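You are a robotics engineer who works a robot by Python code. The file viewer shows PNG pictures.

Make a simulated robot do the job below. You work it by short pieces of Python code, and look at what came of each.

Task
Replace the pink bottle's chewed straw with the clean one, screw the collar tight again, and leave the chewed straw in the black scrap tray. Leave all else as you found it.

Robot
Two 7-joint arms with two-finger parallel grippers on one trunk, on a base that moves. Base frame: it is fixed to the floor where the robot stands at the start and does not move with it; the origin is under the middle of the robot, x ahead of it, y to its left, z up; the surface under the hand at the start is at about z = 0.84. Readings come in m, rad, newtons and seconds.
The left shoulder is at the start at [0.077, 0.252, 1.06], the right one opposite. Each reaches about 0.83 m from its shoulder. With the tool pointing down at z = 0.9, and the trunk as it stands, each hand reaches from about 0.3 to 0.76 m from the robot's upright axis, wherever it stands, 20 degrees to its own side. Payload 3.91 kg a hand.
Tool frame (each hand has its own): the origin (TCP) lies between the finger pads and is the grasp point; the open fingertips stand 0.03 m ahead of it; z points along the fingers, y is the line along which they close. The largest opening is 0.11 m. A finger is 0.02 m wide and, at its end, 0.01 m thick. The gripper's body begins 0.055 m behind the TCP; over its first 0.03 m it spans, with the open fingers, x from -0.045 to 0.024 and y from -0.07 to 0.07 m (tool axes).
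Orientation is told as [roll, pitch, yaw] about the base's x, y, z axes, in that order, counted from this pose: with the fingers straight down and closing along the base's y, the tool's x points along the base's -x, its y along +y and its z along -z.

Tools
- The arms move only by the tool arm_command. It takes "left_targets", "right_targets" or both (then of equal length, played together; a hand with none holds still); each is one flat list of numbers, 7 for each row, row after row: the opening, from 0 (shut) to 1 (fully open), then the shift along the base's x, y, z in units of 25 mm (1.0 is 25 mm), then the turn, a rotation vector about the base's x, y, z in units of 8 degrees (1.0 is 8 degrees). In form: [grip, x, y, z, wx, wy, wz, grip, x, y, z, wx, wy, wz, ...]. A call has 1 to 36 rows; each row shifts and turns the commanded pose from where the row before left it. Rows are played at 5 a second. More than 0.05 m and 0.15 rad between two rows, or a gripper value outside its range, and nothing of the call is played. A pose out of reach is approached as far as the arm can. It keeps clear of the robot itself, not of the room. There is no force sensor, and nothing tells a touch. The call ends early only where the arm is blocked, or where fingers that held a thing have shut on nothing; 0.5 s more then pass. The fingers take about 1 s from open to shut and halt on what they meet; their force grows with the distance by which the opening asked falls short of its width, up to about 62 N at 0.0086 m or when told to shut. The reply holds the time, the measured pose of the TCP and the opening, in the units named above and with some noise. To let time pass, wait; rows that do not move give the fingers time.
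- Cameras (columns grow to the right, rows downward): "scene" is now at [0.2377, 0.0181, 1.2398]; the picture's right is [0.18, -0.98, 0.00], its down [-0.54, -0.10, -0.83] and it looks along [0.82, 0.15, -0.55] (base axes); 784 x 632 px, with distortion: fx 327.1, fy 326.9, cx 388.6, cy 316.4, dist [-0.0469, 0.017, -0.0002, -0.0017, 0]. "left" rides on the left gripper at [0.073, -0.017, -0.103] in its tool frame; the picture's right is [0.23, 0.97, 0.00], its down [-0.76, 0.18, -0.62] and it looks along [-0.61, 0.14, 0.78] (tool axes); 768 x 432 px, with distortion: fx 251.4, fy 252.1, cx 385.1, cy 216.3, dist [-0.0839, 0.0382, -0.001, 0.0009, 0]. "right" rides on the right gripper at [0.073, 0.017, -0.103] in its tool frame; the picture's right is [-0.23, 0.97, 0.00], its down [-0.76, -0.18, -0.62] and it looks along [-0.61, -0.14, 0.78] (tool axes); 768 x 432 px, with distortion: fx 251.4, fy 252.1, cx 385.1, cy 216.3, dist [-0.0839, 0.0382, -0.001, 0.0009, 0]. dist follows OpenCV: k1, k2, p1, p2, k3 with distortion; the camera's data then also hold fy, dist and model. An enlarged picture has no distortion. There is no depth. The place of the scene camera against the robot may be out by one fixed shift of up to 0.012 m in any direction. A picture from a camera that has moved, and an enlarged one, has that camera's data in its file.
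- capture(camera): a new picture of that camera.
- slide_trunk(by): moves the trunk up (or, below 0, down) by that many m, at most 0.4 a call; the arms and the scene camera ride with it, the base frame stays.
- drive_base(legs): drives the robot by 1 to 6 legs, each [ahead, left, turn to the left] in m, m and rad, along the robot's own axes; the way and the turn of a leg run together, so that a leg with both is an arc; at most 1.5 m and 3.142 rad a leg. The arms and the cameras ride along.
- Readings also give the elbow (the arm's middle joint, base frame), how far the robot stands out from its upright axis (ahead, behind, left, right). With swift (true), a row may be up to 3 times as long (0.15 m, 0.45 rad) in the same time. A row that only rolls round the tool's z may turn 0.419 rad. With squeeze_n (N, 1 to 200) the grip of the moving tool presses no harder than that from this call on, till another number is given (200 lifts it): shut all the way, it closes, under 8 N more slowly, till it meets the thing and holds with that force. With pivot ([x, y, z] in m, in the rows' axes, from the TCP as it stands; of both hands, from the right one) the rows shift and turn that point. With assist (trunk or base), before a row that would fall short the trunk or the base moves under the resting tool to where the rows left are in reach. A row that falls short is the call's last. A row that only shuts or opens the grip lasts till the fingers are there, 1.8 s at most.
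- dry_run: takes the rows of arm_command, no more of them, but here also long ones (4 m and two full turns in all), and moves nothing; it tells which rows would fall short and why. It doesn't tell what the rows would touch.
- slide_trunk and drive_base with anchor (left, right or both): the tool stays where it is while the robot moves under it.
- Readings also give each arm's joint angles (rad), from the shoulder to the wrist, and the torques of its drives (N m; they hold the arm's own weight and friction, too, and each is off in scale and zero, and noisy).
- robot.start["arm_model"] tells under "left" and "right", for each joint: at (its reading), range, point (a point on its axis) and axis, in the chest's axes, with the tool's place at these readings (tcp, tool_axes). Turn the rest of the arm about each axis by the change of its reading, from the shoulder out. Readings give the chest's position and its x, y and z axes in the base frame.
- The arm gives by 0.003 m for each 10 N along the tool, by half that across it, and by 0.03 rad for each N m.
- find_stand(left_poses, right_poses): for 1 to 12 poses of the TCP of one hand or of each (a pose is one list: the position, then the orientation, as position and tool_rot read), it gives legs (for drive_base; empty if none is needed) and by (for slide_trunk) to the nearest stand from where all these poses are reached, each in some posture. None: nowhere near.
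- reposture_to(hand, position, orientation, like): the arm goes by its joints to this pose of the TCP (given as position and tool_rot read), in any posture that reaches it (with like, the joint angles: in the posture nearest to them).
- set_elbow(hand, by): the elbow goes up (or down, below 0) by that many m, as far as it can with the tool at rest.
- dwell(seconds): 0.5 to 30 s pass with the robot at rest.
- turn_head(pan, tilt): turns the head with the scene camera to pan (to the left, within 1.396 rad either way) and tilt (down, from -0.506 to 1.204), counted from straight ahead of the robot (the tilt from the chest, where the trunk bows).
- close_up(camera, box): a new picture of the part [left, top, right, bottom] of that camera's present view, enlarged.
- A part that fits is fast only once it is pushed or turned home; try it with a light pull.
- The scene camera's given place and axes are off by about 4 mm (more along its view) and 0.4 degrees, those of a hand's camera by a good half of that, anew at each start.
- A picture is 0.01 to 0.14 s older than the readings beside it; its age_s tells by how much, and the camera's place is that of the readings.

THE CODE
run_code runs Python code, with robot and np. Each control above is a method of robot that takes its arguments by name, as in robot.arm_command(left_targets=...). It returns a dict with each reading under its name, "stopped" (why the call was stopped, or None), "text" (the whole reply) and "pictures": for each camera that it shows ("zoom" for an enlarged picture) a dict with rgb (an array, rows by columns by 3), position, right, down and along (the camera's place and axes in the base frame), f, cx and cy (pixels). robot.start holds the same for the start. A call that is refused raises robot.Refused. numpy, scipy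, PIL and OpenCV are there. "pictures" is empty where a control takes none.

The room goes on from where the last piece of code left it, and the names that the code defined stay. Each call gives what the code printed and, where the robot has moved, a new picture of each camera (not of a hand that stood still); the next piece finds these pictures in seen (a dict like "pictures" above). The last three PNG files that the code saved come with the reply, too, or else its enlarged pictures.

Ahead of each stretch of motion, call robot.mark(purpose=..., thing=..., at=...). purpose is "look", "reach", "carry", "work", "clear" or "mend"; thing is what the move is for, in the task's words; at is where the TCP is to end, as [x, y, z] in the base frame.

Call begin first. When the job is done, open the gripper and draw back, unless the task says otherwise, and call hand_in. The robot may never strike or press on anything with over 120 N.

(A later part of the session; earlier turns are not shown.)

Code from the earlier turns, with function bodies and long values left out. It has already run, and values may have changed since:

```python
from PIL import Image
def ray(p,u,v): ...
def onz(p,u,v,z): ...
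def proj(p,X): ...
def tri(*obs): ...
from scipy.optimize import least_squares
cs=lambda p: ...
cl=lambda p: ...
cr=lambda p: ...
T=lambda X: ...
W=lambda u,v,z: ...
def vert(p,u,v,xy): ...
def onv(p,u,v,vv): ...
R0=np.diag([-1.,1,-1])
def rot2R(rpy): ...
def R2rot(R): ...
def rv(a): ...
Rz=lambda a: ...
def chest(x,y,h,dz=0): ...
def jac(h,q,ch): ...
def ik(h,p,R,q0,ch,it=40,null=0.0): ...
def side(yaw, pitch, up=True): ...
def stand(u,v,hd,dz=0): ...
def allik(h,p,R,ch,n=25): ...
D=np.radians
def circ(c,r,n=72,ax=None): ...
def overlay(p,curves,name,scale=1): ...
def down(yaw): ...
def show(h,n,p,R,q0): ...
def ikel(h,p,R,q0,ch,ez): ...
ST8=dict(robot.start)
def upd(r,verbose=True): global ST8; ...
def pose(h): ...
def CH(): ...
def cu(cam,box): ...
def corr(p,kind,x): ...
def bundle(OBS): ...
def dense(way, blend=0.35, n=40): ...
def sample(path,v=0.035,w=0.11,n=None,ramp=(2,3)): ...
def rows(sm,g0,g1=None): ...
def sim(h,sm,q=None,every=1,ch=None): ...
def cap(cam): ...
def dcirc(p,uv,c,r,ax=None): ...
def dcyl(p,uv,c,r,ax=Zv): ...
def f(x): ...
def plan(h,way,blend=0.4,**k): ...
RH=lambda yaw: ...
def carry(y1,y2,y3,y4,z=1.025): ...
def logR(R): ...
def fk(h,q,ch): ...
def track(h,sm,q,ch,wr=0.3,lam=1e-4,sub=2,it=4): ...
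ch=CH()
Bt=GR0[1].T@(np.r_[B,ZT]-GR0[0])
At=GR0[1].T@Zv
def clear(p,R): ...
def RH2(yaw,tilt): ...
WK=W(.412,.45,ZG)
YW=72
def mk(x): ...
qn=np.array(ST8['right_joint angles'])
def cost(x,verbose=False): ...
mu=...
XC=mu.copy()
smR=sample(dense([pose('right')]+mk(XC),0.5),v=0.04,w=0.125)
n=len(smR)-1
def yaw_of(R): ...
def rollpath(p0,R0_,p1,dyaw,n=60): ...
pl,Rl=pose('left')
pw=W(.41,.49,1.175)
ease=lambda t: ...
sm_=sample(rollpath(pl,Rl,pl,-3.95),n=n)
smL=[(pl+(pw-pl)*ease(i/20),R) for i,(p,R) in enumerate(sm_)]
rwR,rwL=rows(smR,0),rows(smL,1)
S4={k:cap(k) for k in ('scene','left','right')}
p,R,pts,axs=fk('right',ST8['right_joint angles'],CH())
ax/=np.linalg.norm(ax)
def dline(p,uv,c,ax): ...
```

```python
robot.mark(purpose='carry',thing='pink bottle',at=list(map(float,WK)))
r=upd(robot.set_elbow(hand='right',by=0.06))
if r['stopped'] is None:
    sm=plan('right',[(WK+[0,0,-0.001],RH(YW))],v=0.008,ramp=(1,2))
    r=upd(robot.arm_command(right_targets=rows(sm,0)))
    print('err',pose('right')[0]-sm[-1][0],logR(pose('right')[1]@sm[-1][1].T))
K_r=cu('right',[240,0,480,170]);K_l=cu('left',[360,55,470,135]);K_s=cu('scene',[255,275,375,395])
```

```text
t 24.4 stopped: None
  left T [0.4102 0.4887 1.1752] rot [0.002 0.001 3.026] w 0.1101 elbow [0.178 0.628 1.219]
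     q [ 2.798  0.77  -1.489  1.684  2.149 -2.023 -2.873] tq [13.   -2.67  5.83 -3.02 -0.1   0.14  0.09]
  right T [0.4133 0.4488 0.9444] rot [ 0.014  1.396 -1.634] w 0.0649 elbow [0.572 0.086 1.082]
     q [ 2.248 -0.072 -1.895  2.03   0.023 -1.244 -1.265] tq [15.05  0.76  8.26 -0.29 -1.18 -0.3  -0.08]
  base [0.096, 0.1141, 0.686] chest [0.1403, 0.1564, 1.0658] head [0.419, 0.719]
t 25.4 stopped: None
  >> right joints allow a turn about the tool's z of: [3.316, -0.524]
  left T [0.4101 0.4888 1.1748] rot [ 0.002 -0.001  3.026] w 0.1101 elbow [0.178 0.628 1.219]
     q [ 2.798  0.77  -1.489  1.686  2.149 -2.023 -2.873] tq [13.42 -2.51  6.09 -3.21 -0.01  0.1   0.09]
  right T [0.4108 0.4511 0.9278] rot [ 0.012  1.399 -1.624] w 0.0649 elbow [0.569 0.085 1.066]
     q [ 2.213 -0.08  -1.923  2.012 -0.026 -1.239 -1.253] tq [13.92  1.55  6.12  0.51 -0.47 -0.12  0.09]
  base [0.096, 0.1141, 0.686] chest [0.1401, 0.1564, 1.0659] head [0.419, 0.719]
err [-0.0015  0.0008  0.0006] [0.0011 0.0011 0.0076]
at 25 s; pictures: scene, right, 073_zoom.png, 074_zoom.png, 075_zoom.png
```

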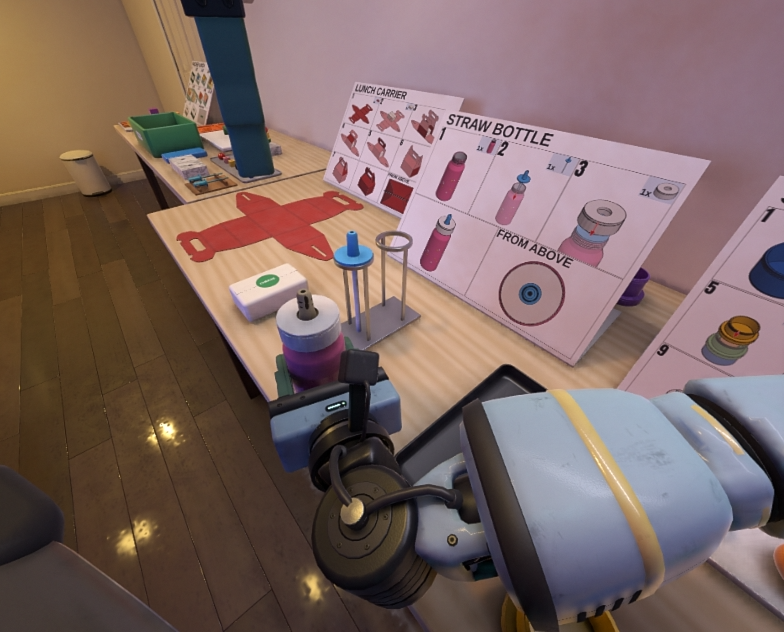

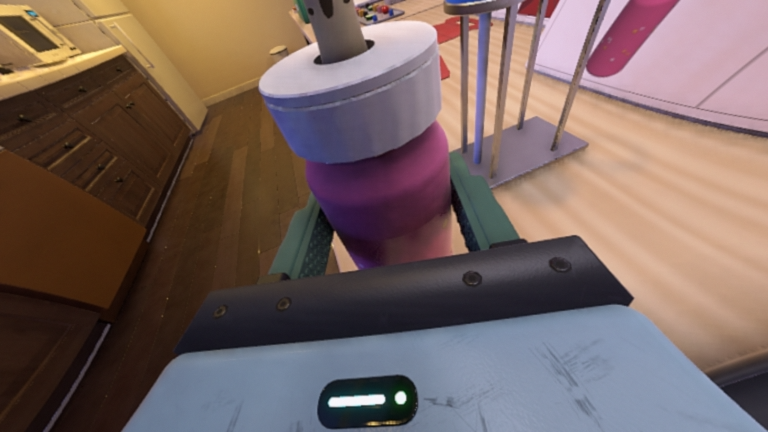

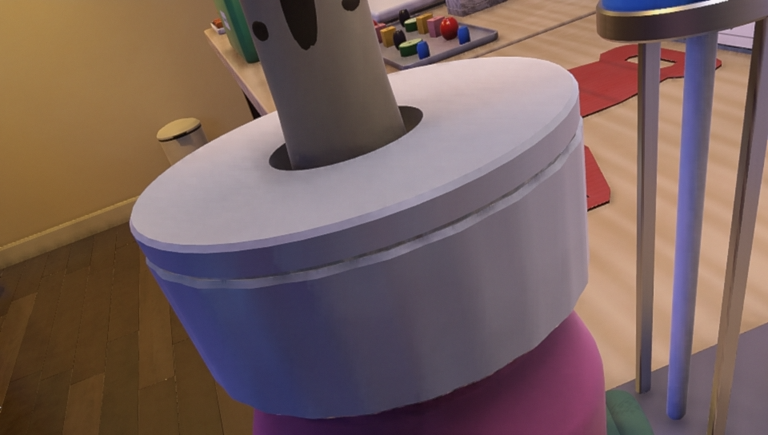

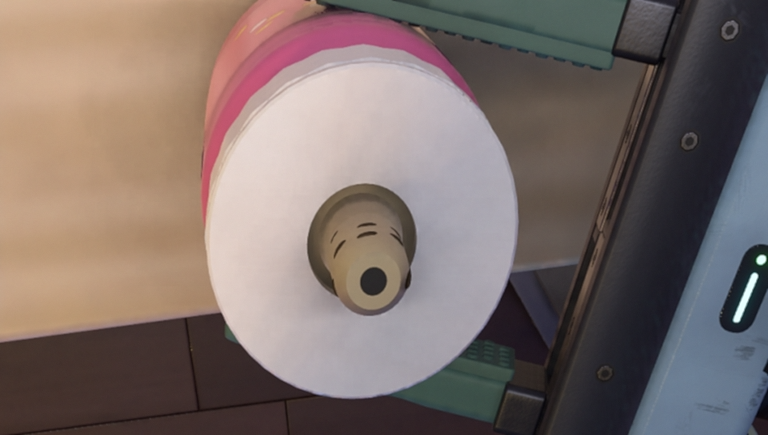

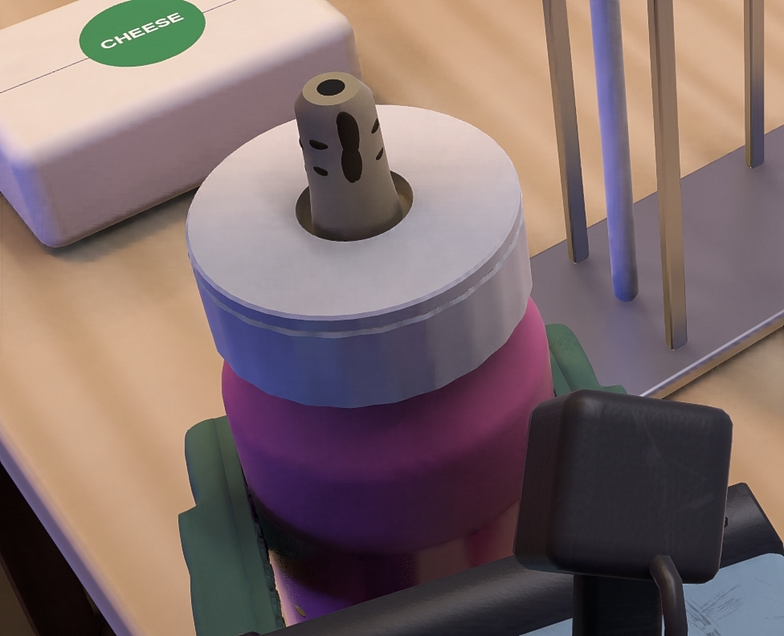

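```python
p,R=pose('right');base=p+R@Bt;axB=R@At;print('pred base',T(base),'axis',axB,'collar top',T(base+axB*.1575))
kr,kl,ks=cr(K_r),cl(K_l),cs(K_s)
hr=[(269,163),(278,168),(300,170),(350,160),(400,138),(423,114),(412,106)]
hl=[(307,242),(364,184),(417,237),(322,204),(403,201),(318,277)]
hs=[(295,209),(345,241),(413,196),(310,233),(395,226),(400,174),(305,188)]
for nm,sets in dict(all=[(kr,hr),(kl,hl),(ks,hs)],ls=[(kl,hl),(ks,hs)],lr=[(kl,hl),(kr,hr)]).items():
    s=least_squares(lambda x:np.concatenate([dcirc(c,uv,x[:3],x[3])*np.linalg.norm(x[:3]-c['position'])/c['f']*1000 for c,uv in sets]),[*(base+axB*.1575),.0105],x_scale=.01)
    print(nm,T(s.x[:3]),s.x[3],s.fun.round(1))
X,e=tri((kl,372.5,281.5),(ks,331,87));print('tip',T(X),e)
for c,uv in ((kr,[(131,226),(200,251),(330,233),(460,186),(560,120),(576,80),(520,56),(430,64),(230,130),(160,178)]),(kl,[(208,240),(365,63),(518,200),(360,399),(256,113),(245,343),(478,335),(482,112)]),(ks,[(187,232),(240,128),(420,105),(523,195),(330,321),(230,298),(470,281),(495,140)])):
    s=least_squares(lambda x:dcirc(c,uv,x[:3],.031),base+axB*.1575,x_scale=.01);print(T(s.x),s.fun.round(1))
print('right cam',T(kr['position']),np.linalg.norm((kr['position']-base)[:2]))
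```

```text
pred base [0.4141 0.4594 0.8396] axis [ 0.0011 -0.0011  1.    ] collar top [0.4143 0.4592 0.9971]
all [0.4133 0.4595 1.0001] 0.01071323414683954 [ 0.4  0.5  0.8  0.9  0.8  0.5 -0.3 -0.3 -1.4  0.8 -1.  -0.3  0.3  0.1 -1.6  0.9 -1.5 -0.8  1.9  1.1]
ls [0.4133 0.4591 1.0024] 0.010656857766992746 [ 0.3 -0.9  0.1 -0.2 -0.6  0.4 -0.4  0.1  0.8 -0.2  0.6  0.6 -0.2]
lr [0.4127 0.459  0.9999] 0.010727976236713383 [ 0.2 -0.9  0.3 -0.3 -0.4  0.3 -0.3 -0.3  0.   0.3  0.4  0.8  0.4]
tip [0.4133 0.4591 1.0293] [0.0008, 0.0008]
[0.4131 0.4584 0.9995] [-2.7 -0.   3.6  3.3 -0.  -3.   2.2  3.7  5.1  0.7]
[0.4123 0.4589 1.0001] [-0.2 -1.  -0.5  1.9  2.1 -2.3  0.1  0.1]
[0.413  0.4566 1.0044] [-5.4 11.5 -2.  -0.3  1.3 -1.3  5.  -4.6]
right cam [0.398  0.3617 1.0213] 0.09899982945272189
at 25 s; pictures: none, as the robot has not moved
```

```python
CT=W(.413,.459,.9985)
pl,Rl=pose('left');y0=yaw_of(Rl)
PC=np.r_[CT[:2],1.0085]
def mkl(dy): return plan('left',[(np.r_[CT[:2],1.09],Rz(y0+dy*.6)@R0),(PC,Rz(y0+dy)@R0)],0.5,v=0.03,ramp=(2,4))
q=track('left',mkl(0),ST8['left_joint angles'],CH())[0][-1];print(q)
sm=mkl(-2.85-q[6]);sim('left',sm,every=3)
robot.mark(purpose='reach',thing='collar',at=list(map(float,PC)))
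r=upd(robot.arm_command(left_targets=rows(sm,1,0.78)))
print('err',pose('left')[0]-sm[-1][0],logR(pose('left')[1]@sm[-1][1].T))
M_l=cu('left',[270,110,490,270]);overlay(cl(M_l),[circ(CT,.031),circ(CT,.0107)],'o1.png')
```

```text
[ 2.567   0.8626 -1.6103  2.0815  1.9536 -1.6824 -2.7103]
0 [0.41  0.489 1.175] [-0. -0. -1.] 0.0001 [ 2.82  0.77 -1.52  1.68  2.16 -2.01 -2.88] el [0.176 0.628 1.22 ]
3 [0.412 0.47  1.121] [-0. -0. -1.] 0.0 [ 2.75  0.8  -1.53  1.85  2.13 -1.89 -2.85] el [0.178 0.638 1.2  ]
6 [0.413 0.459 1.043] [ 0.  0. -1.] 0.0 [ 2.63  0.84 -1.59  2.03  2.02 -1.74 -2.84] el [0.18  0.651 1.169]
9 [0.413 0.459 1.008] [ 0.  0. -1.] 0.0001 [ 2.57  0.86 -1.62  2.08  1.96 -1.68 -2.85] el [0.18  0.656 1.154]
t 27.6 stopped: None
  >> left joints allow a turn about the tool's z of: [0.175, -5.934]
  left T [0.4123 0.4586 1.0079] rot [-0.005 -0.003  2.883] w 0.086 elbow [0.178 0.656 1.152]
     q [ 2.541  0.869 -1.599  2.089  1.934 -1.686 -2.852] tq [13.36 -1.08  7.36 -2.4  -0.07  0.07  0.07]
  right T [0.411  0.451  0.9278] rot [ 0.021  1.399 -1.617] w 0.0649 elbow [0.57  0.082 1.073]
     q [ 2.204 -0.082 -1.932  2.007 -0.033 -1.237 -1.25 ] tq [13.63  1.09  5.92  0.73 -0.42 -0.12  0.09]
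  base [0.096, 0.1141, 0.686] chest [0.1392, 0.1546, 1.0709] head [0.419, 0.719]
err [-0.0006 -0.0005 -0.0006] [ 0.0056  0.0016 -0.0033]
at 28 s; pictures: scene, left, o1.png
```

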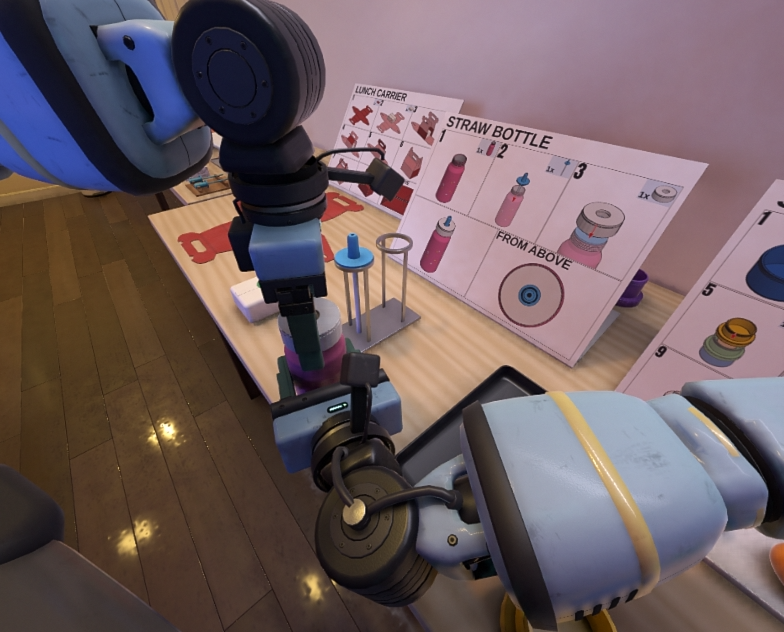

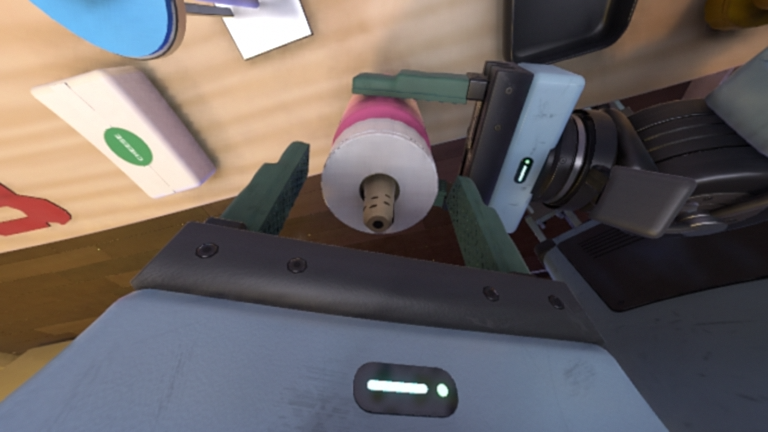

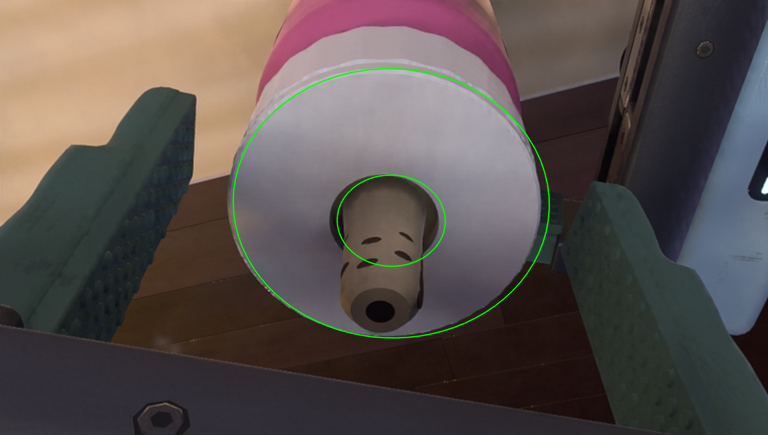

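```python
def intool(h,cam,u,v,axis,val):
    p,R=pose(h);o,d=ray(cam,u,v);o=R.T@(o-p);d=R.T@d;return o+d*(val-o[axis])/d[axis]
for cam in (M_l,cl(M_l)):
    print([intool('left',cam,*uv,2,0.03) for uv in [(196,95),(192,183),(593,183),(565,255)]])
    p,R=pose('left')
    s=least_squares(lambda x:dcirc(cam,[(229,205),(385,66),(541,205),(275,108),(495,110),(275,296),(495,298),(440,328),(330,327)],x[:3],.031),CT,x_scale=.01);print(T(s.x),R.T@(s.x-p),s.fun.round(1))
N_r=cap('right');Image.fromarray(N_r['rgb']).save('o1.png');N_s=cu('scene',[230,270,400,410]);Image.fromarray(N_s['rgb']).save('o2.png')
```

```text
[array([ 0.011 , -0.0453,  0.03  ]), array([-0.0101, -0.0453,  0.03  ]), array([0.0104, 0.0427, 0.03  ]), array([-0.0097,  0.044 ,  0.03  ])]
[0.4155 0.4605 0.9973] [ 0.002  -0.0031  0.0106] [-0.2  2.6 -0.3 -1.8 -0.9  0.4 -0.4  0.2  0.6]
[array([ 0.0086, -0.0438,  0.03  ]), array([-0.0126, -0.0437,  0.03  ]), array([0.0082, 0.0441, 0.03  ]), array([-0.0119,  0.0455,  0.03  ])]
[0.4128 0.4603 0.9972] [-0.0003 -0.0016  0.0107] [-0.3  2.7 -0.4 -1.8 -0.9  0.5 -0.4  0.2  0.8]
at 28 s; pictures: o1.png, o2.png
```

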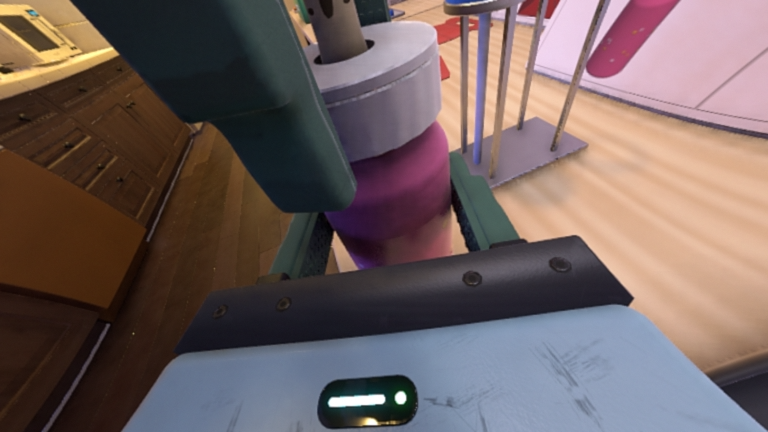

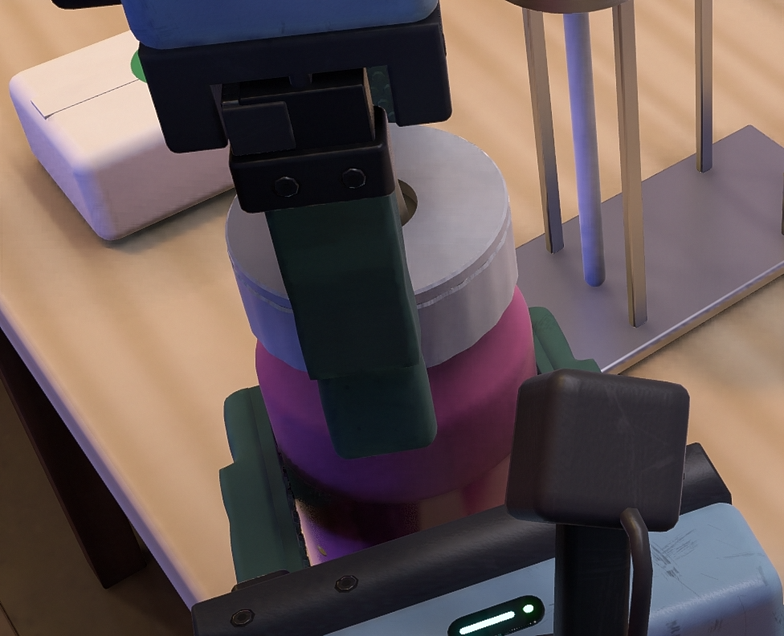

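```python
d=W(.0018,.0014,.0004)
r=upd(robot.arm_command(left_targets=[0.68,*map(float,d/0.025),-0.003/D(8),0,0, 0,0,0,0,0,0,0]))
GL0=pose('left');YAW0=yaw_of(GL0[1]);J70=r['left_joint angles'][6]
TIGHT_r=cu('right',[240,0,480,170]);TIGHT_s=cu('scene',[255,275,375,395]);TIGHT_l=cu('left',[290,85,480,255])
robot.mark(purpose='work',thing='collar',at=list(map(float,GL0[0])))
def twist(degs,pitch=0.0,g=0,**k):
    o=[]
    for a in degs: o+=[g,0,0,float(pitch*a/360/0.025),0,0,float(a/8)]
    return upd(robot.arm_command(left_targets=o,**k))
r=twist([2,3,3])
print(np.degrees(yaw_of(pose('left')[1])-YAW0))
```

```text
t 28.6 stopped: None
  >> left joints allow a turn about the tool's z of: [0.175, -5.934]
  left T [0.4138 0.4611 1.0091] rot [ 0.004 -0.002  2.88 ] w 0.061 elbow [0.181 0.659 1.153]
     q [ 2.538  0.869 -1.595  2.075  1.939 -1.691 -2.864] tq [13.78 -1.31  7.06 -3.37 -0.46 -0.03  0.06]
  right T [0.4111 0.4512 0.9278] rot [ 0.015  1.399 -1.622] w 0.0649 elbow [0.572 0.087 1.072]
     q [ 2.204 -0.082 -1.93   2.005 -0.031 -1.237 -1.25 ] tq [13.66  0.87  6.11  0.72 -0.45 -0.08 -0.02]
  base [0.096, 0.1141, 0.686] chest [0.1392, 0.1545, 1.0709] head [0.419, 0.719]
t 29.6 stopped: None
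  >> left joints allow a turn about the tool's z of: [0.349, -5.76]
  left T [0.414  0.4612 1.0091] rot [ 0.004 -0.003  3.024] w 0.061 elbow [0.18  0.655 1.154]
     q [ 2.541  0.867 -1.599  2.075  1.941 -1.689 -2.724] tq [14.3  -1.73  6.98 -3.3  -0.49  0.23  0.2 ]
  right T [0.4113 0.4513 0.9278] rot [ 0.01   1.398 -1.625] w 0.0649 elbow [0.57  0.085 1.072]
     q [ 2.204 -0.079 -1.932  2.007 -0.033 -1.23  -1.248] tq [13.32  0.51  6.44  0.77 -0.38 -0.27 -0.03]
  base [0.096, 0.1141, 0.686] chest [0.1392, 0.1546, 1.0709] head [0.419, 0.719]
8.250821433498443
at 30 s; pictures: scene, left, 083_zoom.png, 084_zoom.png, 085_zoom.png
```

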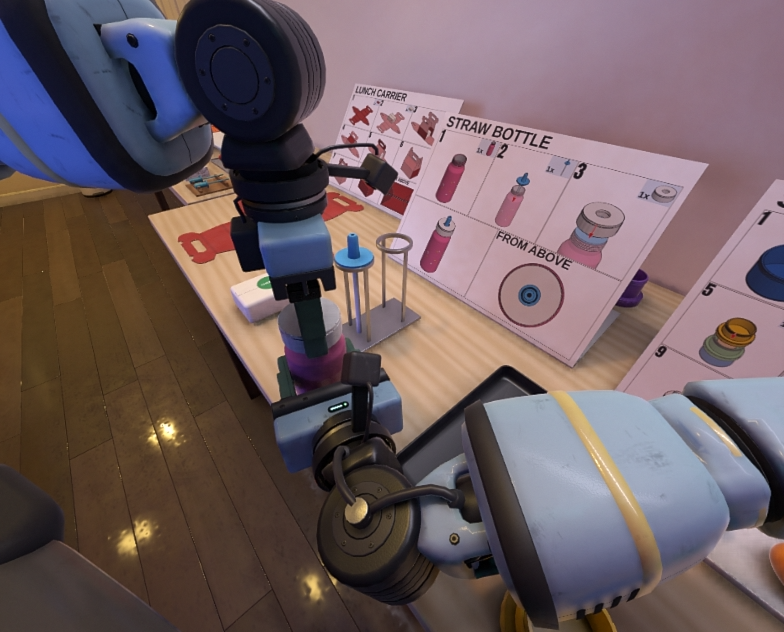

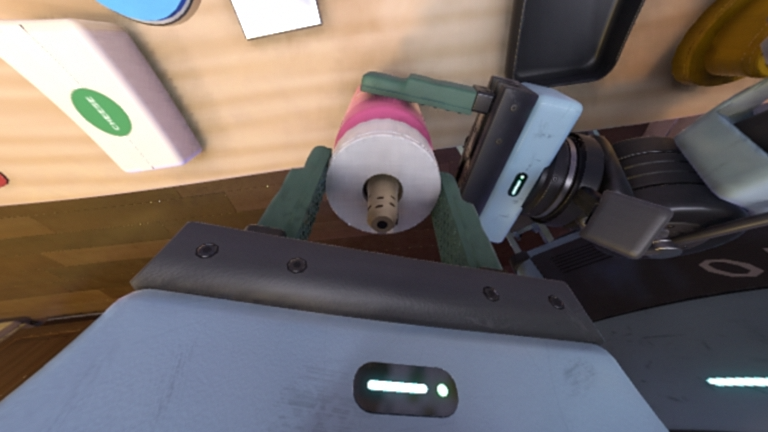

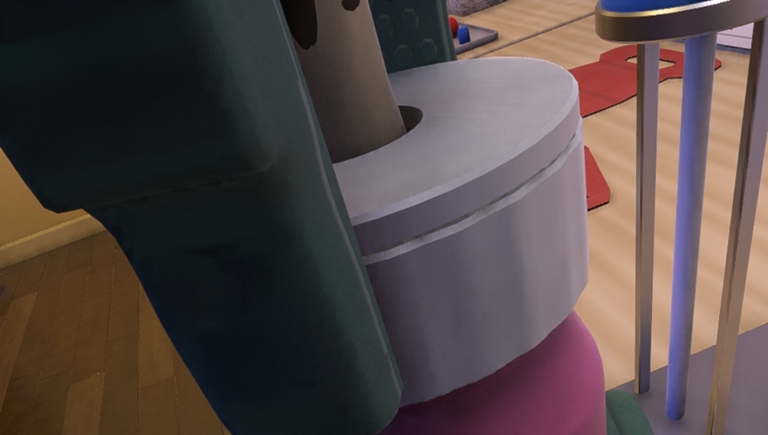

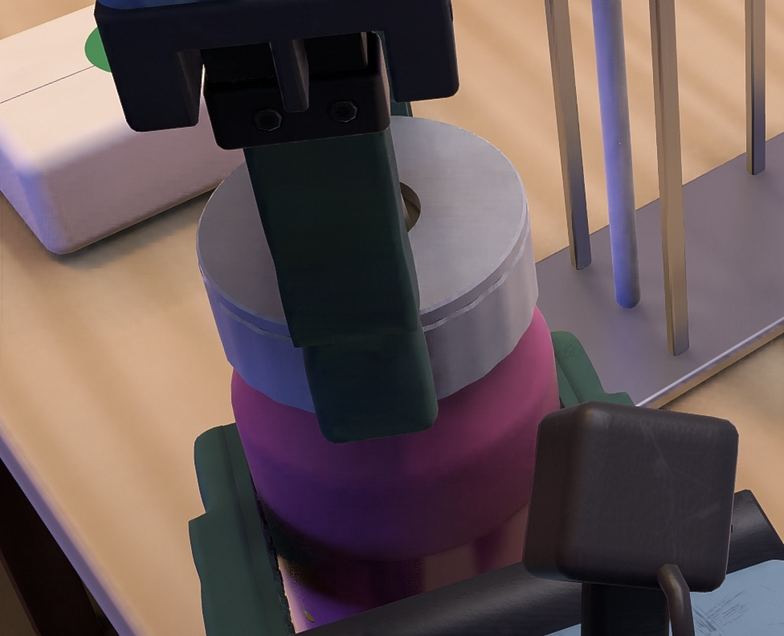

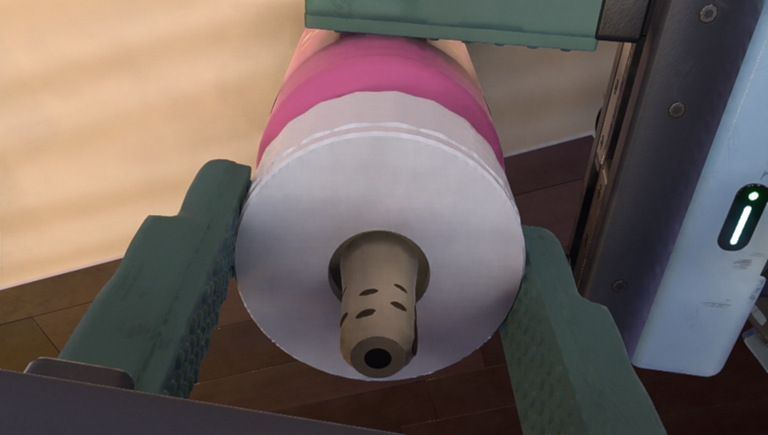

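```python
try:
    r=twist([8,16,22,22,16,8],pitch=0.004)
except robot.Refused as e: print(e)
print(np.degrees(ST8['left_joint angles'][6]-J70))
O_r=cu('right',[240,0,480,170]);O_l=cu('left',[290,85,480,255])
```

```text
t 31.1 stopped: None
  >> left joints allow a turn about the tool's z of: [1.92, -4.189]
  left T [0.4147 0.4602 1.0116] rot [ 0.     0.001 -1.651] w 0.061 elbow [0.171 0.652 1.173]
     q [ 2.646  0.862 -1.721  2.075  1.976 -1.621 -1.143] tq [13.64 -1.95  6.15 -3.58 -0.88  0.1   0.18]
  right T [0.4114 0.4514 0.9278] rot [ 0.019  1.396 -1.618] w 0.0649 elbow [0.57  0.085 1.072]
     q [ 2.206 -0.08  -1.93   2.005 -0.031 -1.234 -1.25 ] tq [13.08  0.3   6.03  1.5  -0.54  0.07 -0.01]
  base [0.096, 0.1141, 0.686] chest [0.1391, 0.1545, 1.0706] head [0.419, 0.719]
98.60603654201466
at 31 s; pictures: scene, left, 089_zoom.png, 090_zoom.png
```

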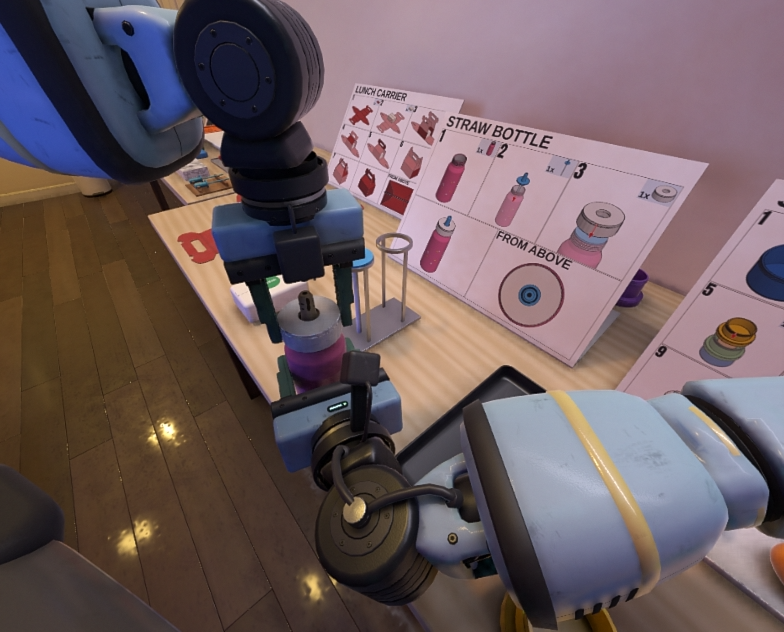

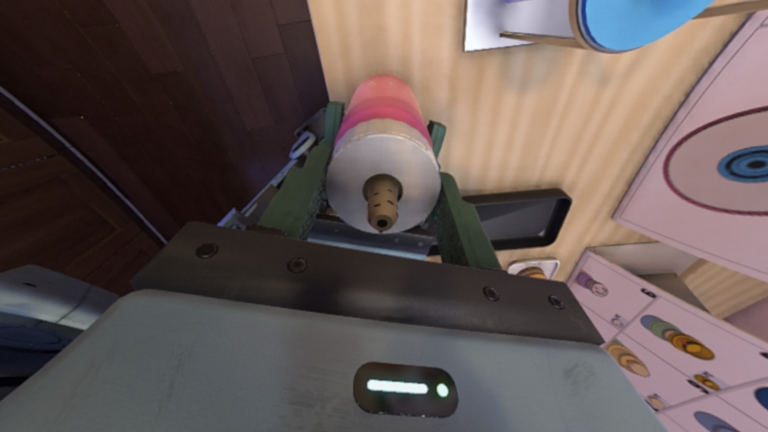

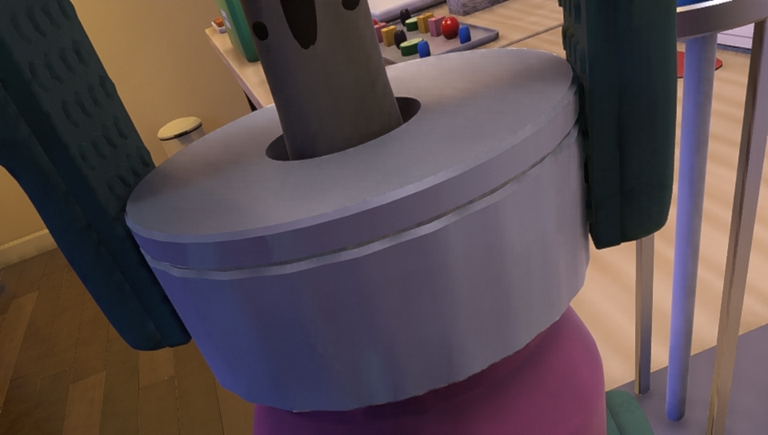

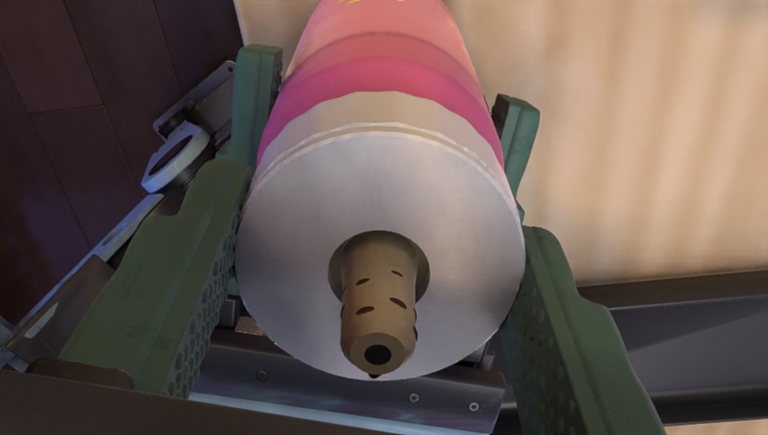

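```python
hr2=[(265,153),(300,160),(350,149),(400,127),(421,105),(410,97)]
def holez(cam,uv):
    s=least_squares(lambda x:dcirc(cam,uv,[*CT[:2],x[0]]+x[1]*cam['right']*[1,1,0],.0107),[1.0,0],x_scale=.01);return s.x
print(holez(cr(K_r),hr),holez(cr(O_r),hr2))
r=twist([8,16,23,23,23,23,23,23,23,21,15,7],pitch=0.004)
print(np.degrees(ST8['left_joint angles'][6]-J70))
O_r2=cu('right',[240,0,480,170]);O_l2=cu('left',[290,85,480,255]);O_s2=cu('scene',[255,275,375,395])
```

```text
[0.9998 0.0002] [1.0007 0.002 ]
t 33.8 stopped: None
  >> left joints allow a turn about the tool's z of: [5.934, -0.175]
  left T [0.4133 0.4602 1.0133] rot [0.004 0.    2.321] w 0.061 elbow [0.169 0.647 1.188]
     q [ 2.733  0.85  -1.815  2.07   2.014 -1.58   2.806] tq [13.93 -1.39  7.42 -4.5  -0.44  0.05  0.18]
  right T [0.4111 0.4512 0.9278] rot [ 0.021  1.397 -1.613] w 0.0649 elbow [0.57  0.084 1.068]
     q [ 2.208 -0.08  -1.929  2.009 -0.03  -1.236 -1.251] tq [13.89  0.33  6.17  0.75 -0.26  0.08  0.04]
  base [0.0961, 0.1141, 0.686] chest [0.1402, 0.1552, 1.069] head [0.419, 0.719]
324.8670698391768
at 34 s; pictures: scene, left, 093_zoom.png, 094_zoom.png, 095_zoom.png
```

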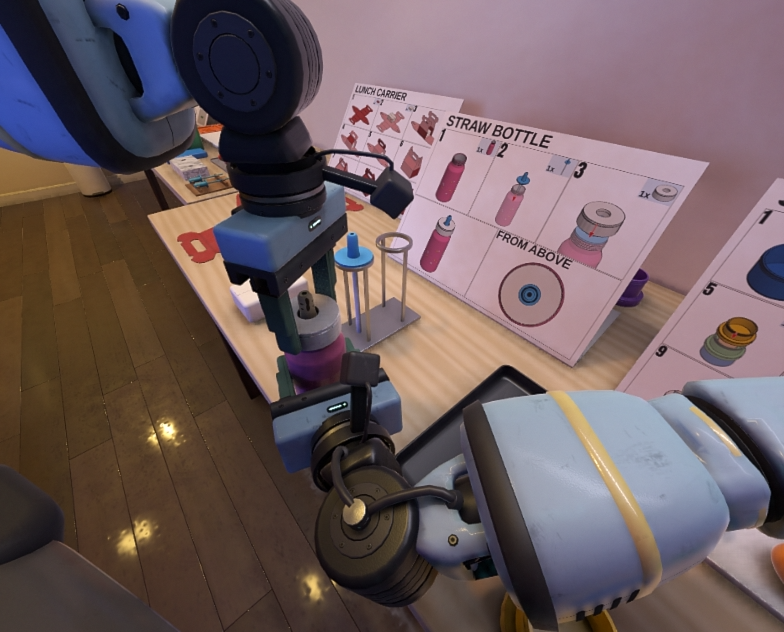

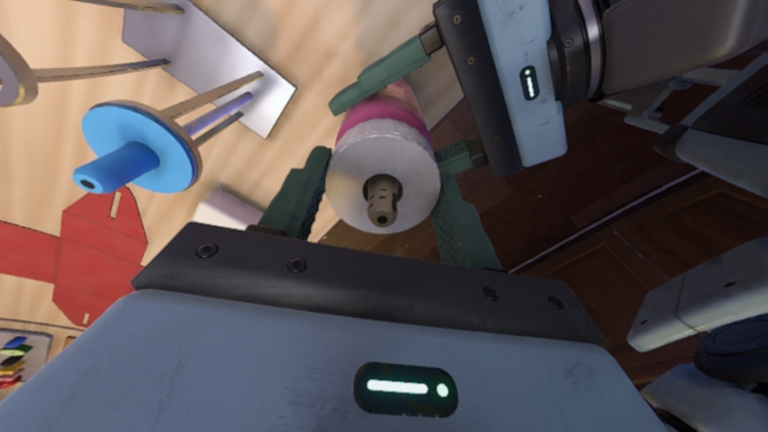

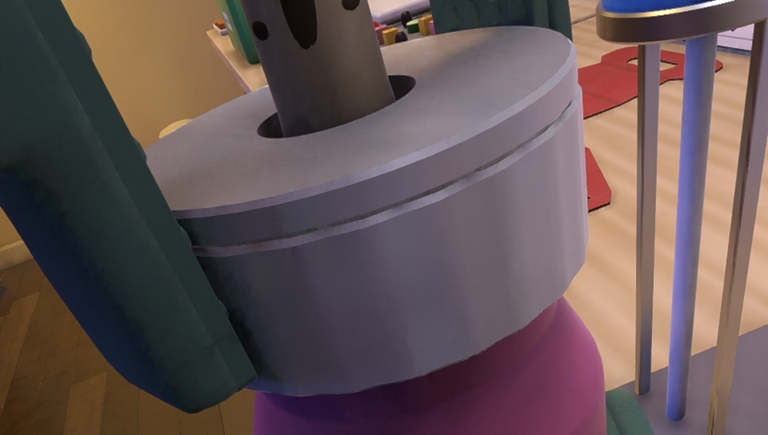

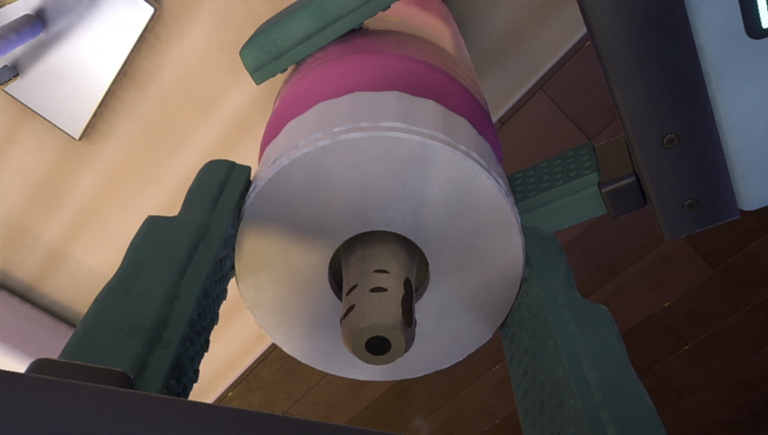

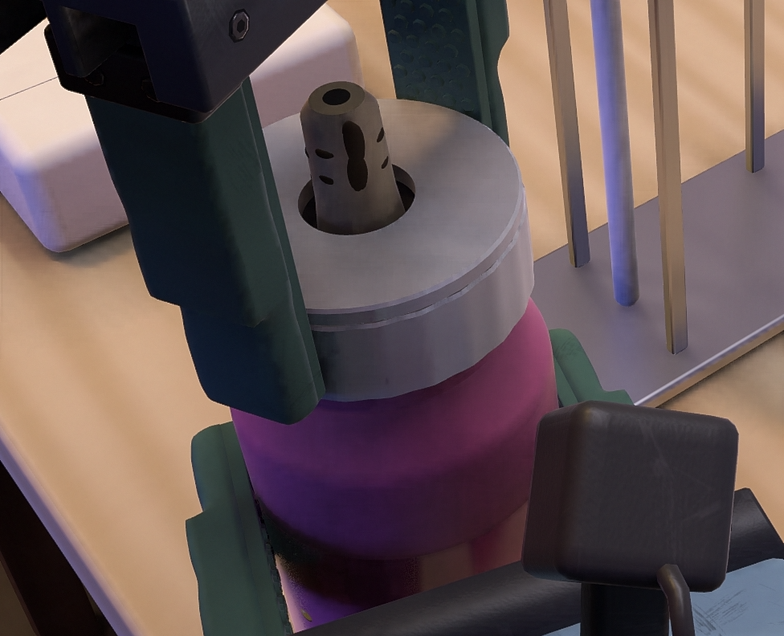

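```python
print(holez(cr(O_r2),[(257,131),(290,137),(350,122),(400,98),(415,82),(402,75)]))
r=upd(robot.arm_command(left_targets=[0,0,0,0.06,0,0,0]*2))
O_r3=cu('right',[240,0,480,170])
```

```text
[1.0032 0.0017]
t 34.4 stopped: None
  >> left joints allow a turn about the tool's z of: [5.934, -0.175]
  left T [0.4132 0.4603 1.0138] rot [0.002 0.    2.321] w 0.061 elbow [0.169 0.647 1.188]
     q [ 2.735  0.85  -1.813  2.072  2.012 -1.58   2.806] tq [15.96 -2.35  8.81 -4.41 -0.24 -0.13  0.07]
  right T [0.411  0.4513 0.9283] rot [ 0.024  1.4   -1.611] w 0.0649 elbow [0.57  0.084 1.068]
     q [ 2.208 -0.08  -1.929  2.009 -0.03  -1.237 -1.253] tq [13.61  0.21  5.31  0.62 -0.09 -0.15  0.04]
  base [0.0961, 0.1142, 0.686] chest [0.1402, 0.1554, 1.069] head [0.419, 0.719]
at 34 s; pictures: scene, 098_zoom.png
```

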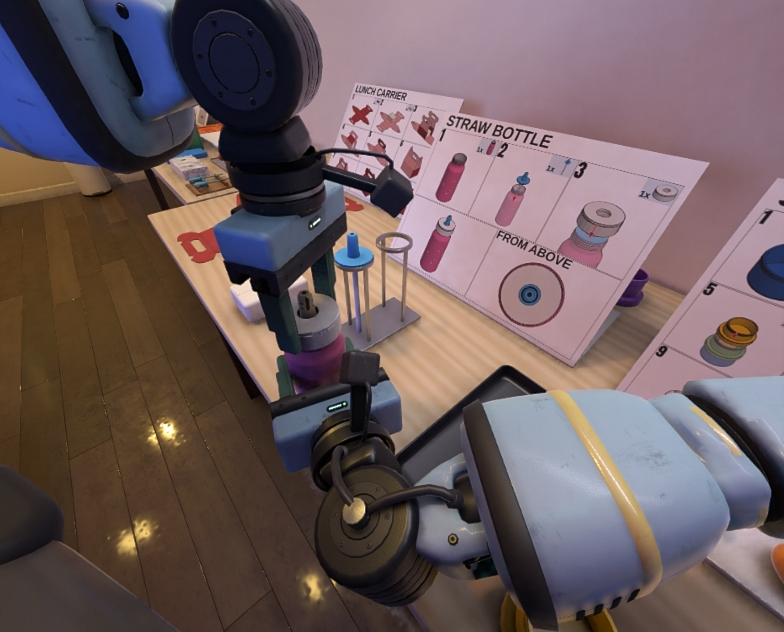

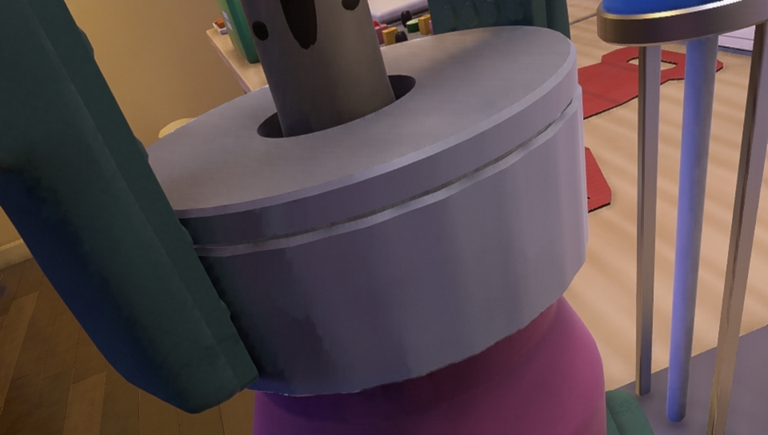

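```python
def rewind(total,dz0=0.0,g=0.72):
    s=np.sign(total);n=int(np.ceil((abs(total)-48)/23.5));degs=[8,16]+[(abs(total)-48)/n]*n+[16,8]
    o=[]
    if dz0: o+=[0,0,0,dz0/0.025,0,0,0]
    o+=[g,0,0,0,0,0,0]
    for a in degs: o+=[g,0,0,0,0,0,float(s*a/8)]
    o+=[0,0,0,0,0,0,0]
    return upd(robot.arm_command(left_targets=o))
robot.mark(purpose='work',thing='collar',at=list(map(float,GL0[0]+[0,0,.007])))
r=rewind(-324,-0.003)
if r['stopped'] is None:
    z0=pose('left')[0][2]
    o=[]
    for i,a in enumerate([8,16,22,22,16,12]): o+=[0,0,0,float((0.004*a/360+(0.001 if i<2 else 0))/0.025),0,0,a/8]
    r=upd(robot.arm_command(left_targets=o));print(pose('left')[0][2]-z0)
O_r4=cu('right',[240,0,480,170])
```

```text
t 39.6 stopped: None
  >> left joints allow a turn about the tool's z of: [0.175, -5.934]
  left T [0.4136 0.4603 1.0129] rot [0.002 0.001 2.953] w 0.0615 elbow [0.196 0.66  1.108]
     q [ 2.309  0.85  -1.311  2.072  1.869 -1.848 -2.74 ] tq [14.23  0.02  7.01 -2.65 -0.53 -0.09  0.13]
  right T [0.4113 0.4513 0.9279] rot [ 0.012  1.401 -1.624] w 0.0649 elbow [0.57  0.084 1.068]
     q [ 2.204 -0.082 -1.932  2.005 -0.035 -1.237 -1.248] tq [13.28  0.5   6.35  1.62 -0.25  0.2   0.01]
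  base [0.096, 0.1141, 0.686] chest [0.14, 0.1546, 1.0704] head [0.419, 0.719]
t 41.3 stopped: None
  >> left joints allow a turn about the tool's z of: [1.92, -4.189]
  left T [0.4149 0.4619 1.0134] rot [-0.003 -0.002 -1.655] w 0.0615 elbow [0.19  0.661 1.135]
     q [ 2.452  0.862 -1.477  2.068  1.918 -1.761 -1.094] tq [16.03  0.67  8.65 -4.   -0.56 -0.45  0.2 ]
  right T [0.4104 0.4516 0.9287] rot [ 0.025  1.403 -1.611] w 0.0649 elbow [0.57  0.084 1.068]
     q [ 2.206 -0.08  -1.93   2.007 -0.035 -1.236 -1.25 ] tq [13.85  0.63  5.68  1.45  0.03  0.    0.01]
  base [0.096, 0.1141, 0.686] chest [0.1407, 0.156, 1.0705] head [0.419, 0.719]
0.000500000000000167
at 41 s; pictures: scene, left, 102_zoom.png
```

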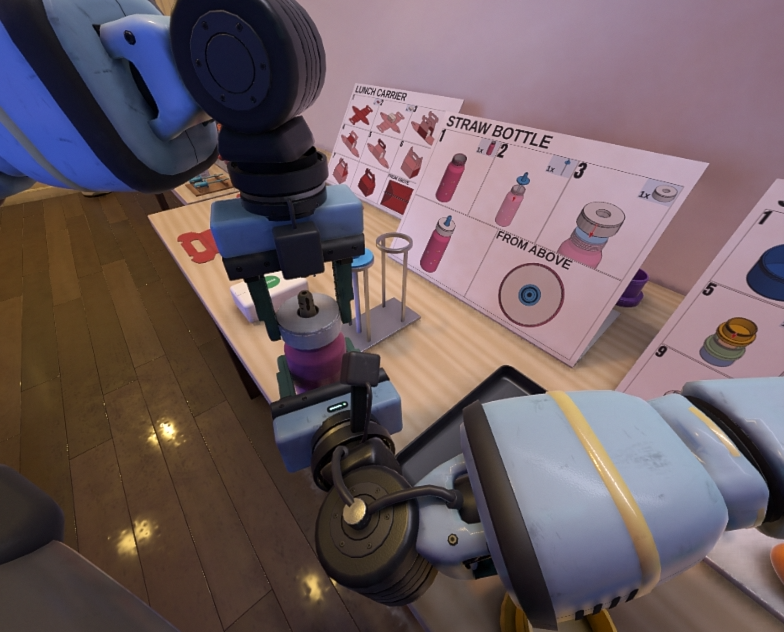

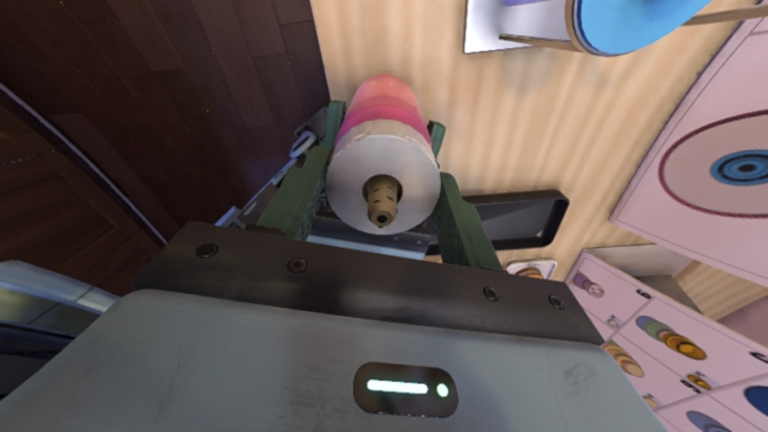

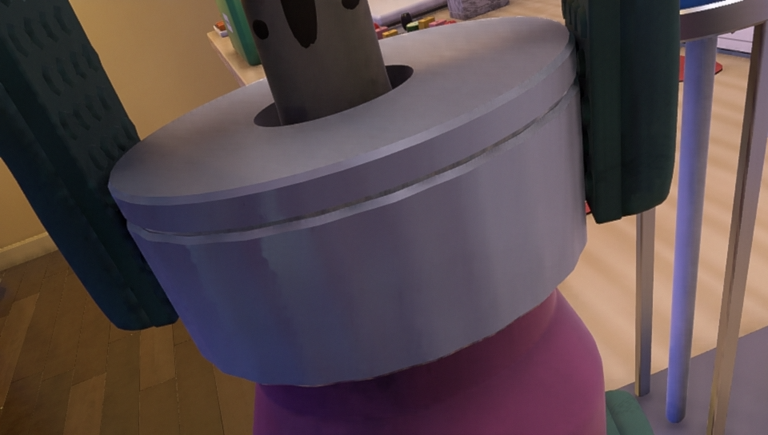

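```python
r=twist([8,16,22.5,22.5,22.5,22.5,22.5,22.5,22,20,15,8],pitch=0.004)
O_r5=cu('right',[240,0,480,170])
```

```text
t 44.1 stopped: None
  >> left joints allow a turn about the tool's z of: [5.76, -0.349]
  left T [0.4147 0.4614 1.0165] rot [0.002 0.005 2.256] w 0.0615 elbow [0.172 0.65  1.174]
     q [ 2.676  0.86  -1.74   2.065  1.997 -1.618  2.756] tq [16.06 -2.13  8.5  -4.52 -0.27  0.17  0.17]
  right T [0.4103 0.4512 0.9287] rot [ 0.003  1.399 -1.632] w 0.0649 elbow [0.57  0.084 1.068]
     q [ 2.204 -0.08  -1.93   2.007 -0.035 -1.236 -1.248] tq [13.56  0.61  5.58  1.45 -0.23  0.1  -0.07]
  base [0.0961, 0.1141, 0.686] chest [0.1406, 0.1559, 1.0708] head [0.419, 0.719]
at 44 s; pictures: scene, left, 105_zoom.png
```

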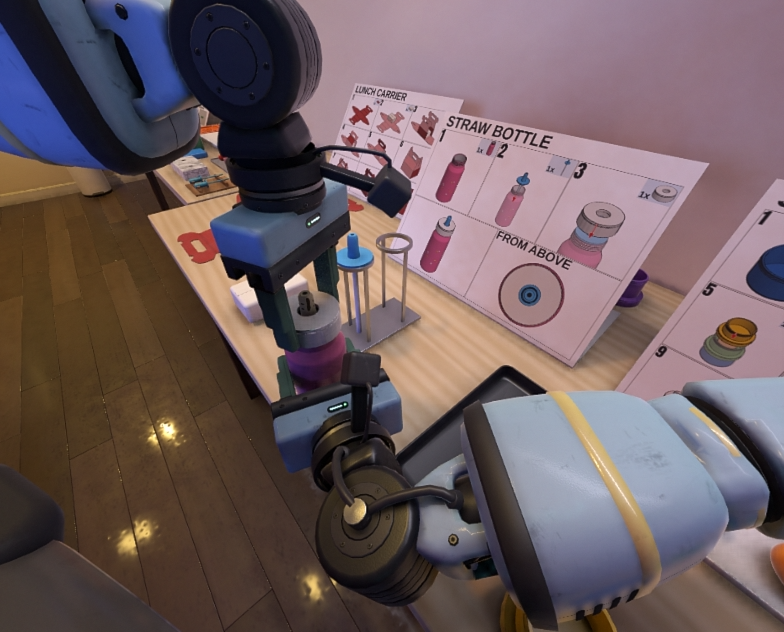

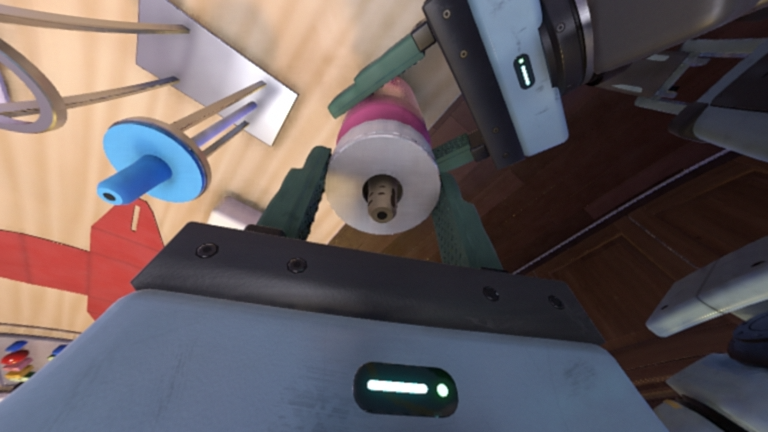

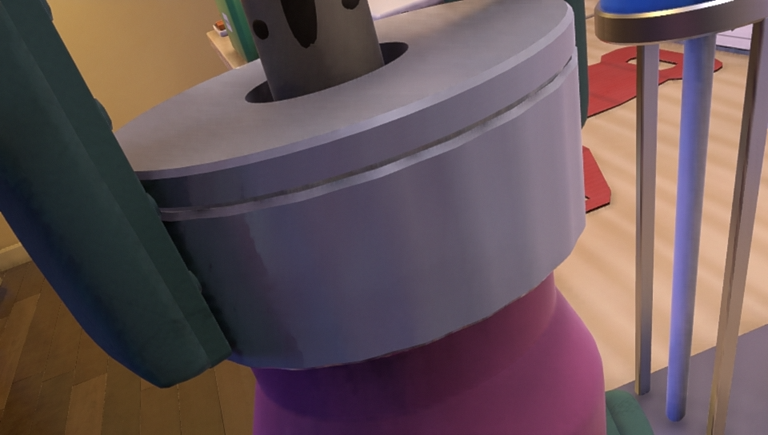

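```python
print(holez(cr(O_r5),[(245,98),(280,101),(340,83),(390,63),(409,47),(396,42)]))
r=rewind(-320,-0.002)
if r['stopped'] is None:
    z0=pose('left')[0][2]
    o=[]
    for i,a in enumerate([8,16,22,22,20,12]): o+=[0,0,0,float((0.004*a/360+(0.001 if i<2 else 0))/0.025),0,0,a/8]
    r=upd(robot.arm_command(left_targets=o));print(pose('left')[0][2]-z0)
O_r6=cu('right',[240,0,480,170])
```

```text
[1.0069 0.0016]
t 49.2 stopped: None
  >> left joints allow a turn about the tool's z of: [0.175, -5.934]
  left T [0.4145 0.461  1.0167] rot [0.004 0.    2.95 ] w 0.0613 elbow [0.191 0.658 1.12 ]
     q [ 2.361  0.852 -1.354  2.063  1.895 -1.831 -2.751] tq [14.16 -0.38  7.14 -2.86 -0.51 -0.04  0.08]
  right T [0.4098 0.4509 0.928 ] rot [ 0.012  1.403 -1.626] w 0.0649 elbow [0.572 0.085 1.071]
     q [ 2.208 -0.08  -1.929  2.009 -0.033 -1.239 -1.25 ] tq [13.25  0.11  5.98  1.03 -0.24  0.2  -0.03]
  base [0.096, 0.1141, 0.686] chest [0.1396, 0.1545, 1.0675] head [0.419, 0.719]
t 50.8 stopped: None
  >> left joints allow a turn about the tool's z of: [1.92, -4.189]
  left T [0.4148 0.4617 1.0184] rot [ 0.     0.    -1.582] w 0.0613 elbow [0.184 0.657 1.146]
     q [ 2.494  0.862 -1.515  2.061  1.936 -1.744 -1.033] tq [13.58 -0.79  7.08 -3.4  -0.54  0.08  0.11]
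  right T [0.4101 0.4508 0.928 ] rot [ 0.011  1.404 -1.629] w 0.0649 elbow [0.572 0.084 1.071]
     q [ 2.201 -0.08  -1.934  2.005 -0.04  -1.239 -1.246] tq [13.54  0.    6.02  1.92 -0.12  0.24 -0.03]
  base [0.096, 0.1141, 0.686] chest [0.1404, 0.1553, 1.0708] head [0.419, 0.719]
0.0017000000000000348
at 51 s; pictures: scene, left, 109_zoom.png
```

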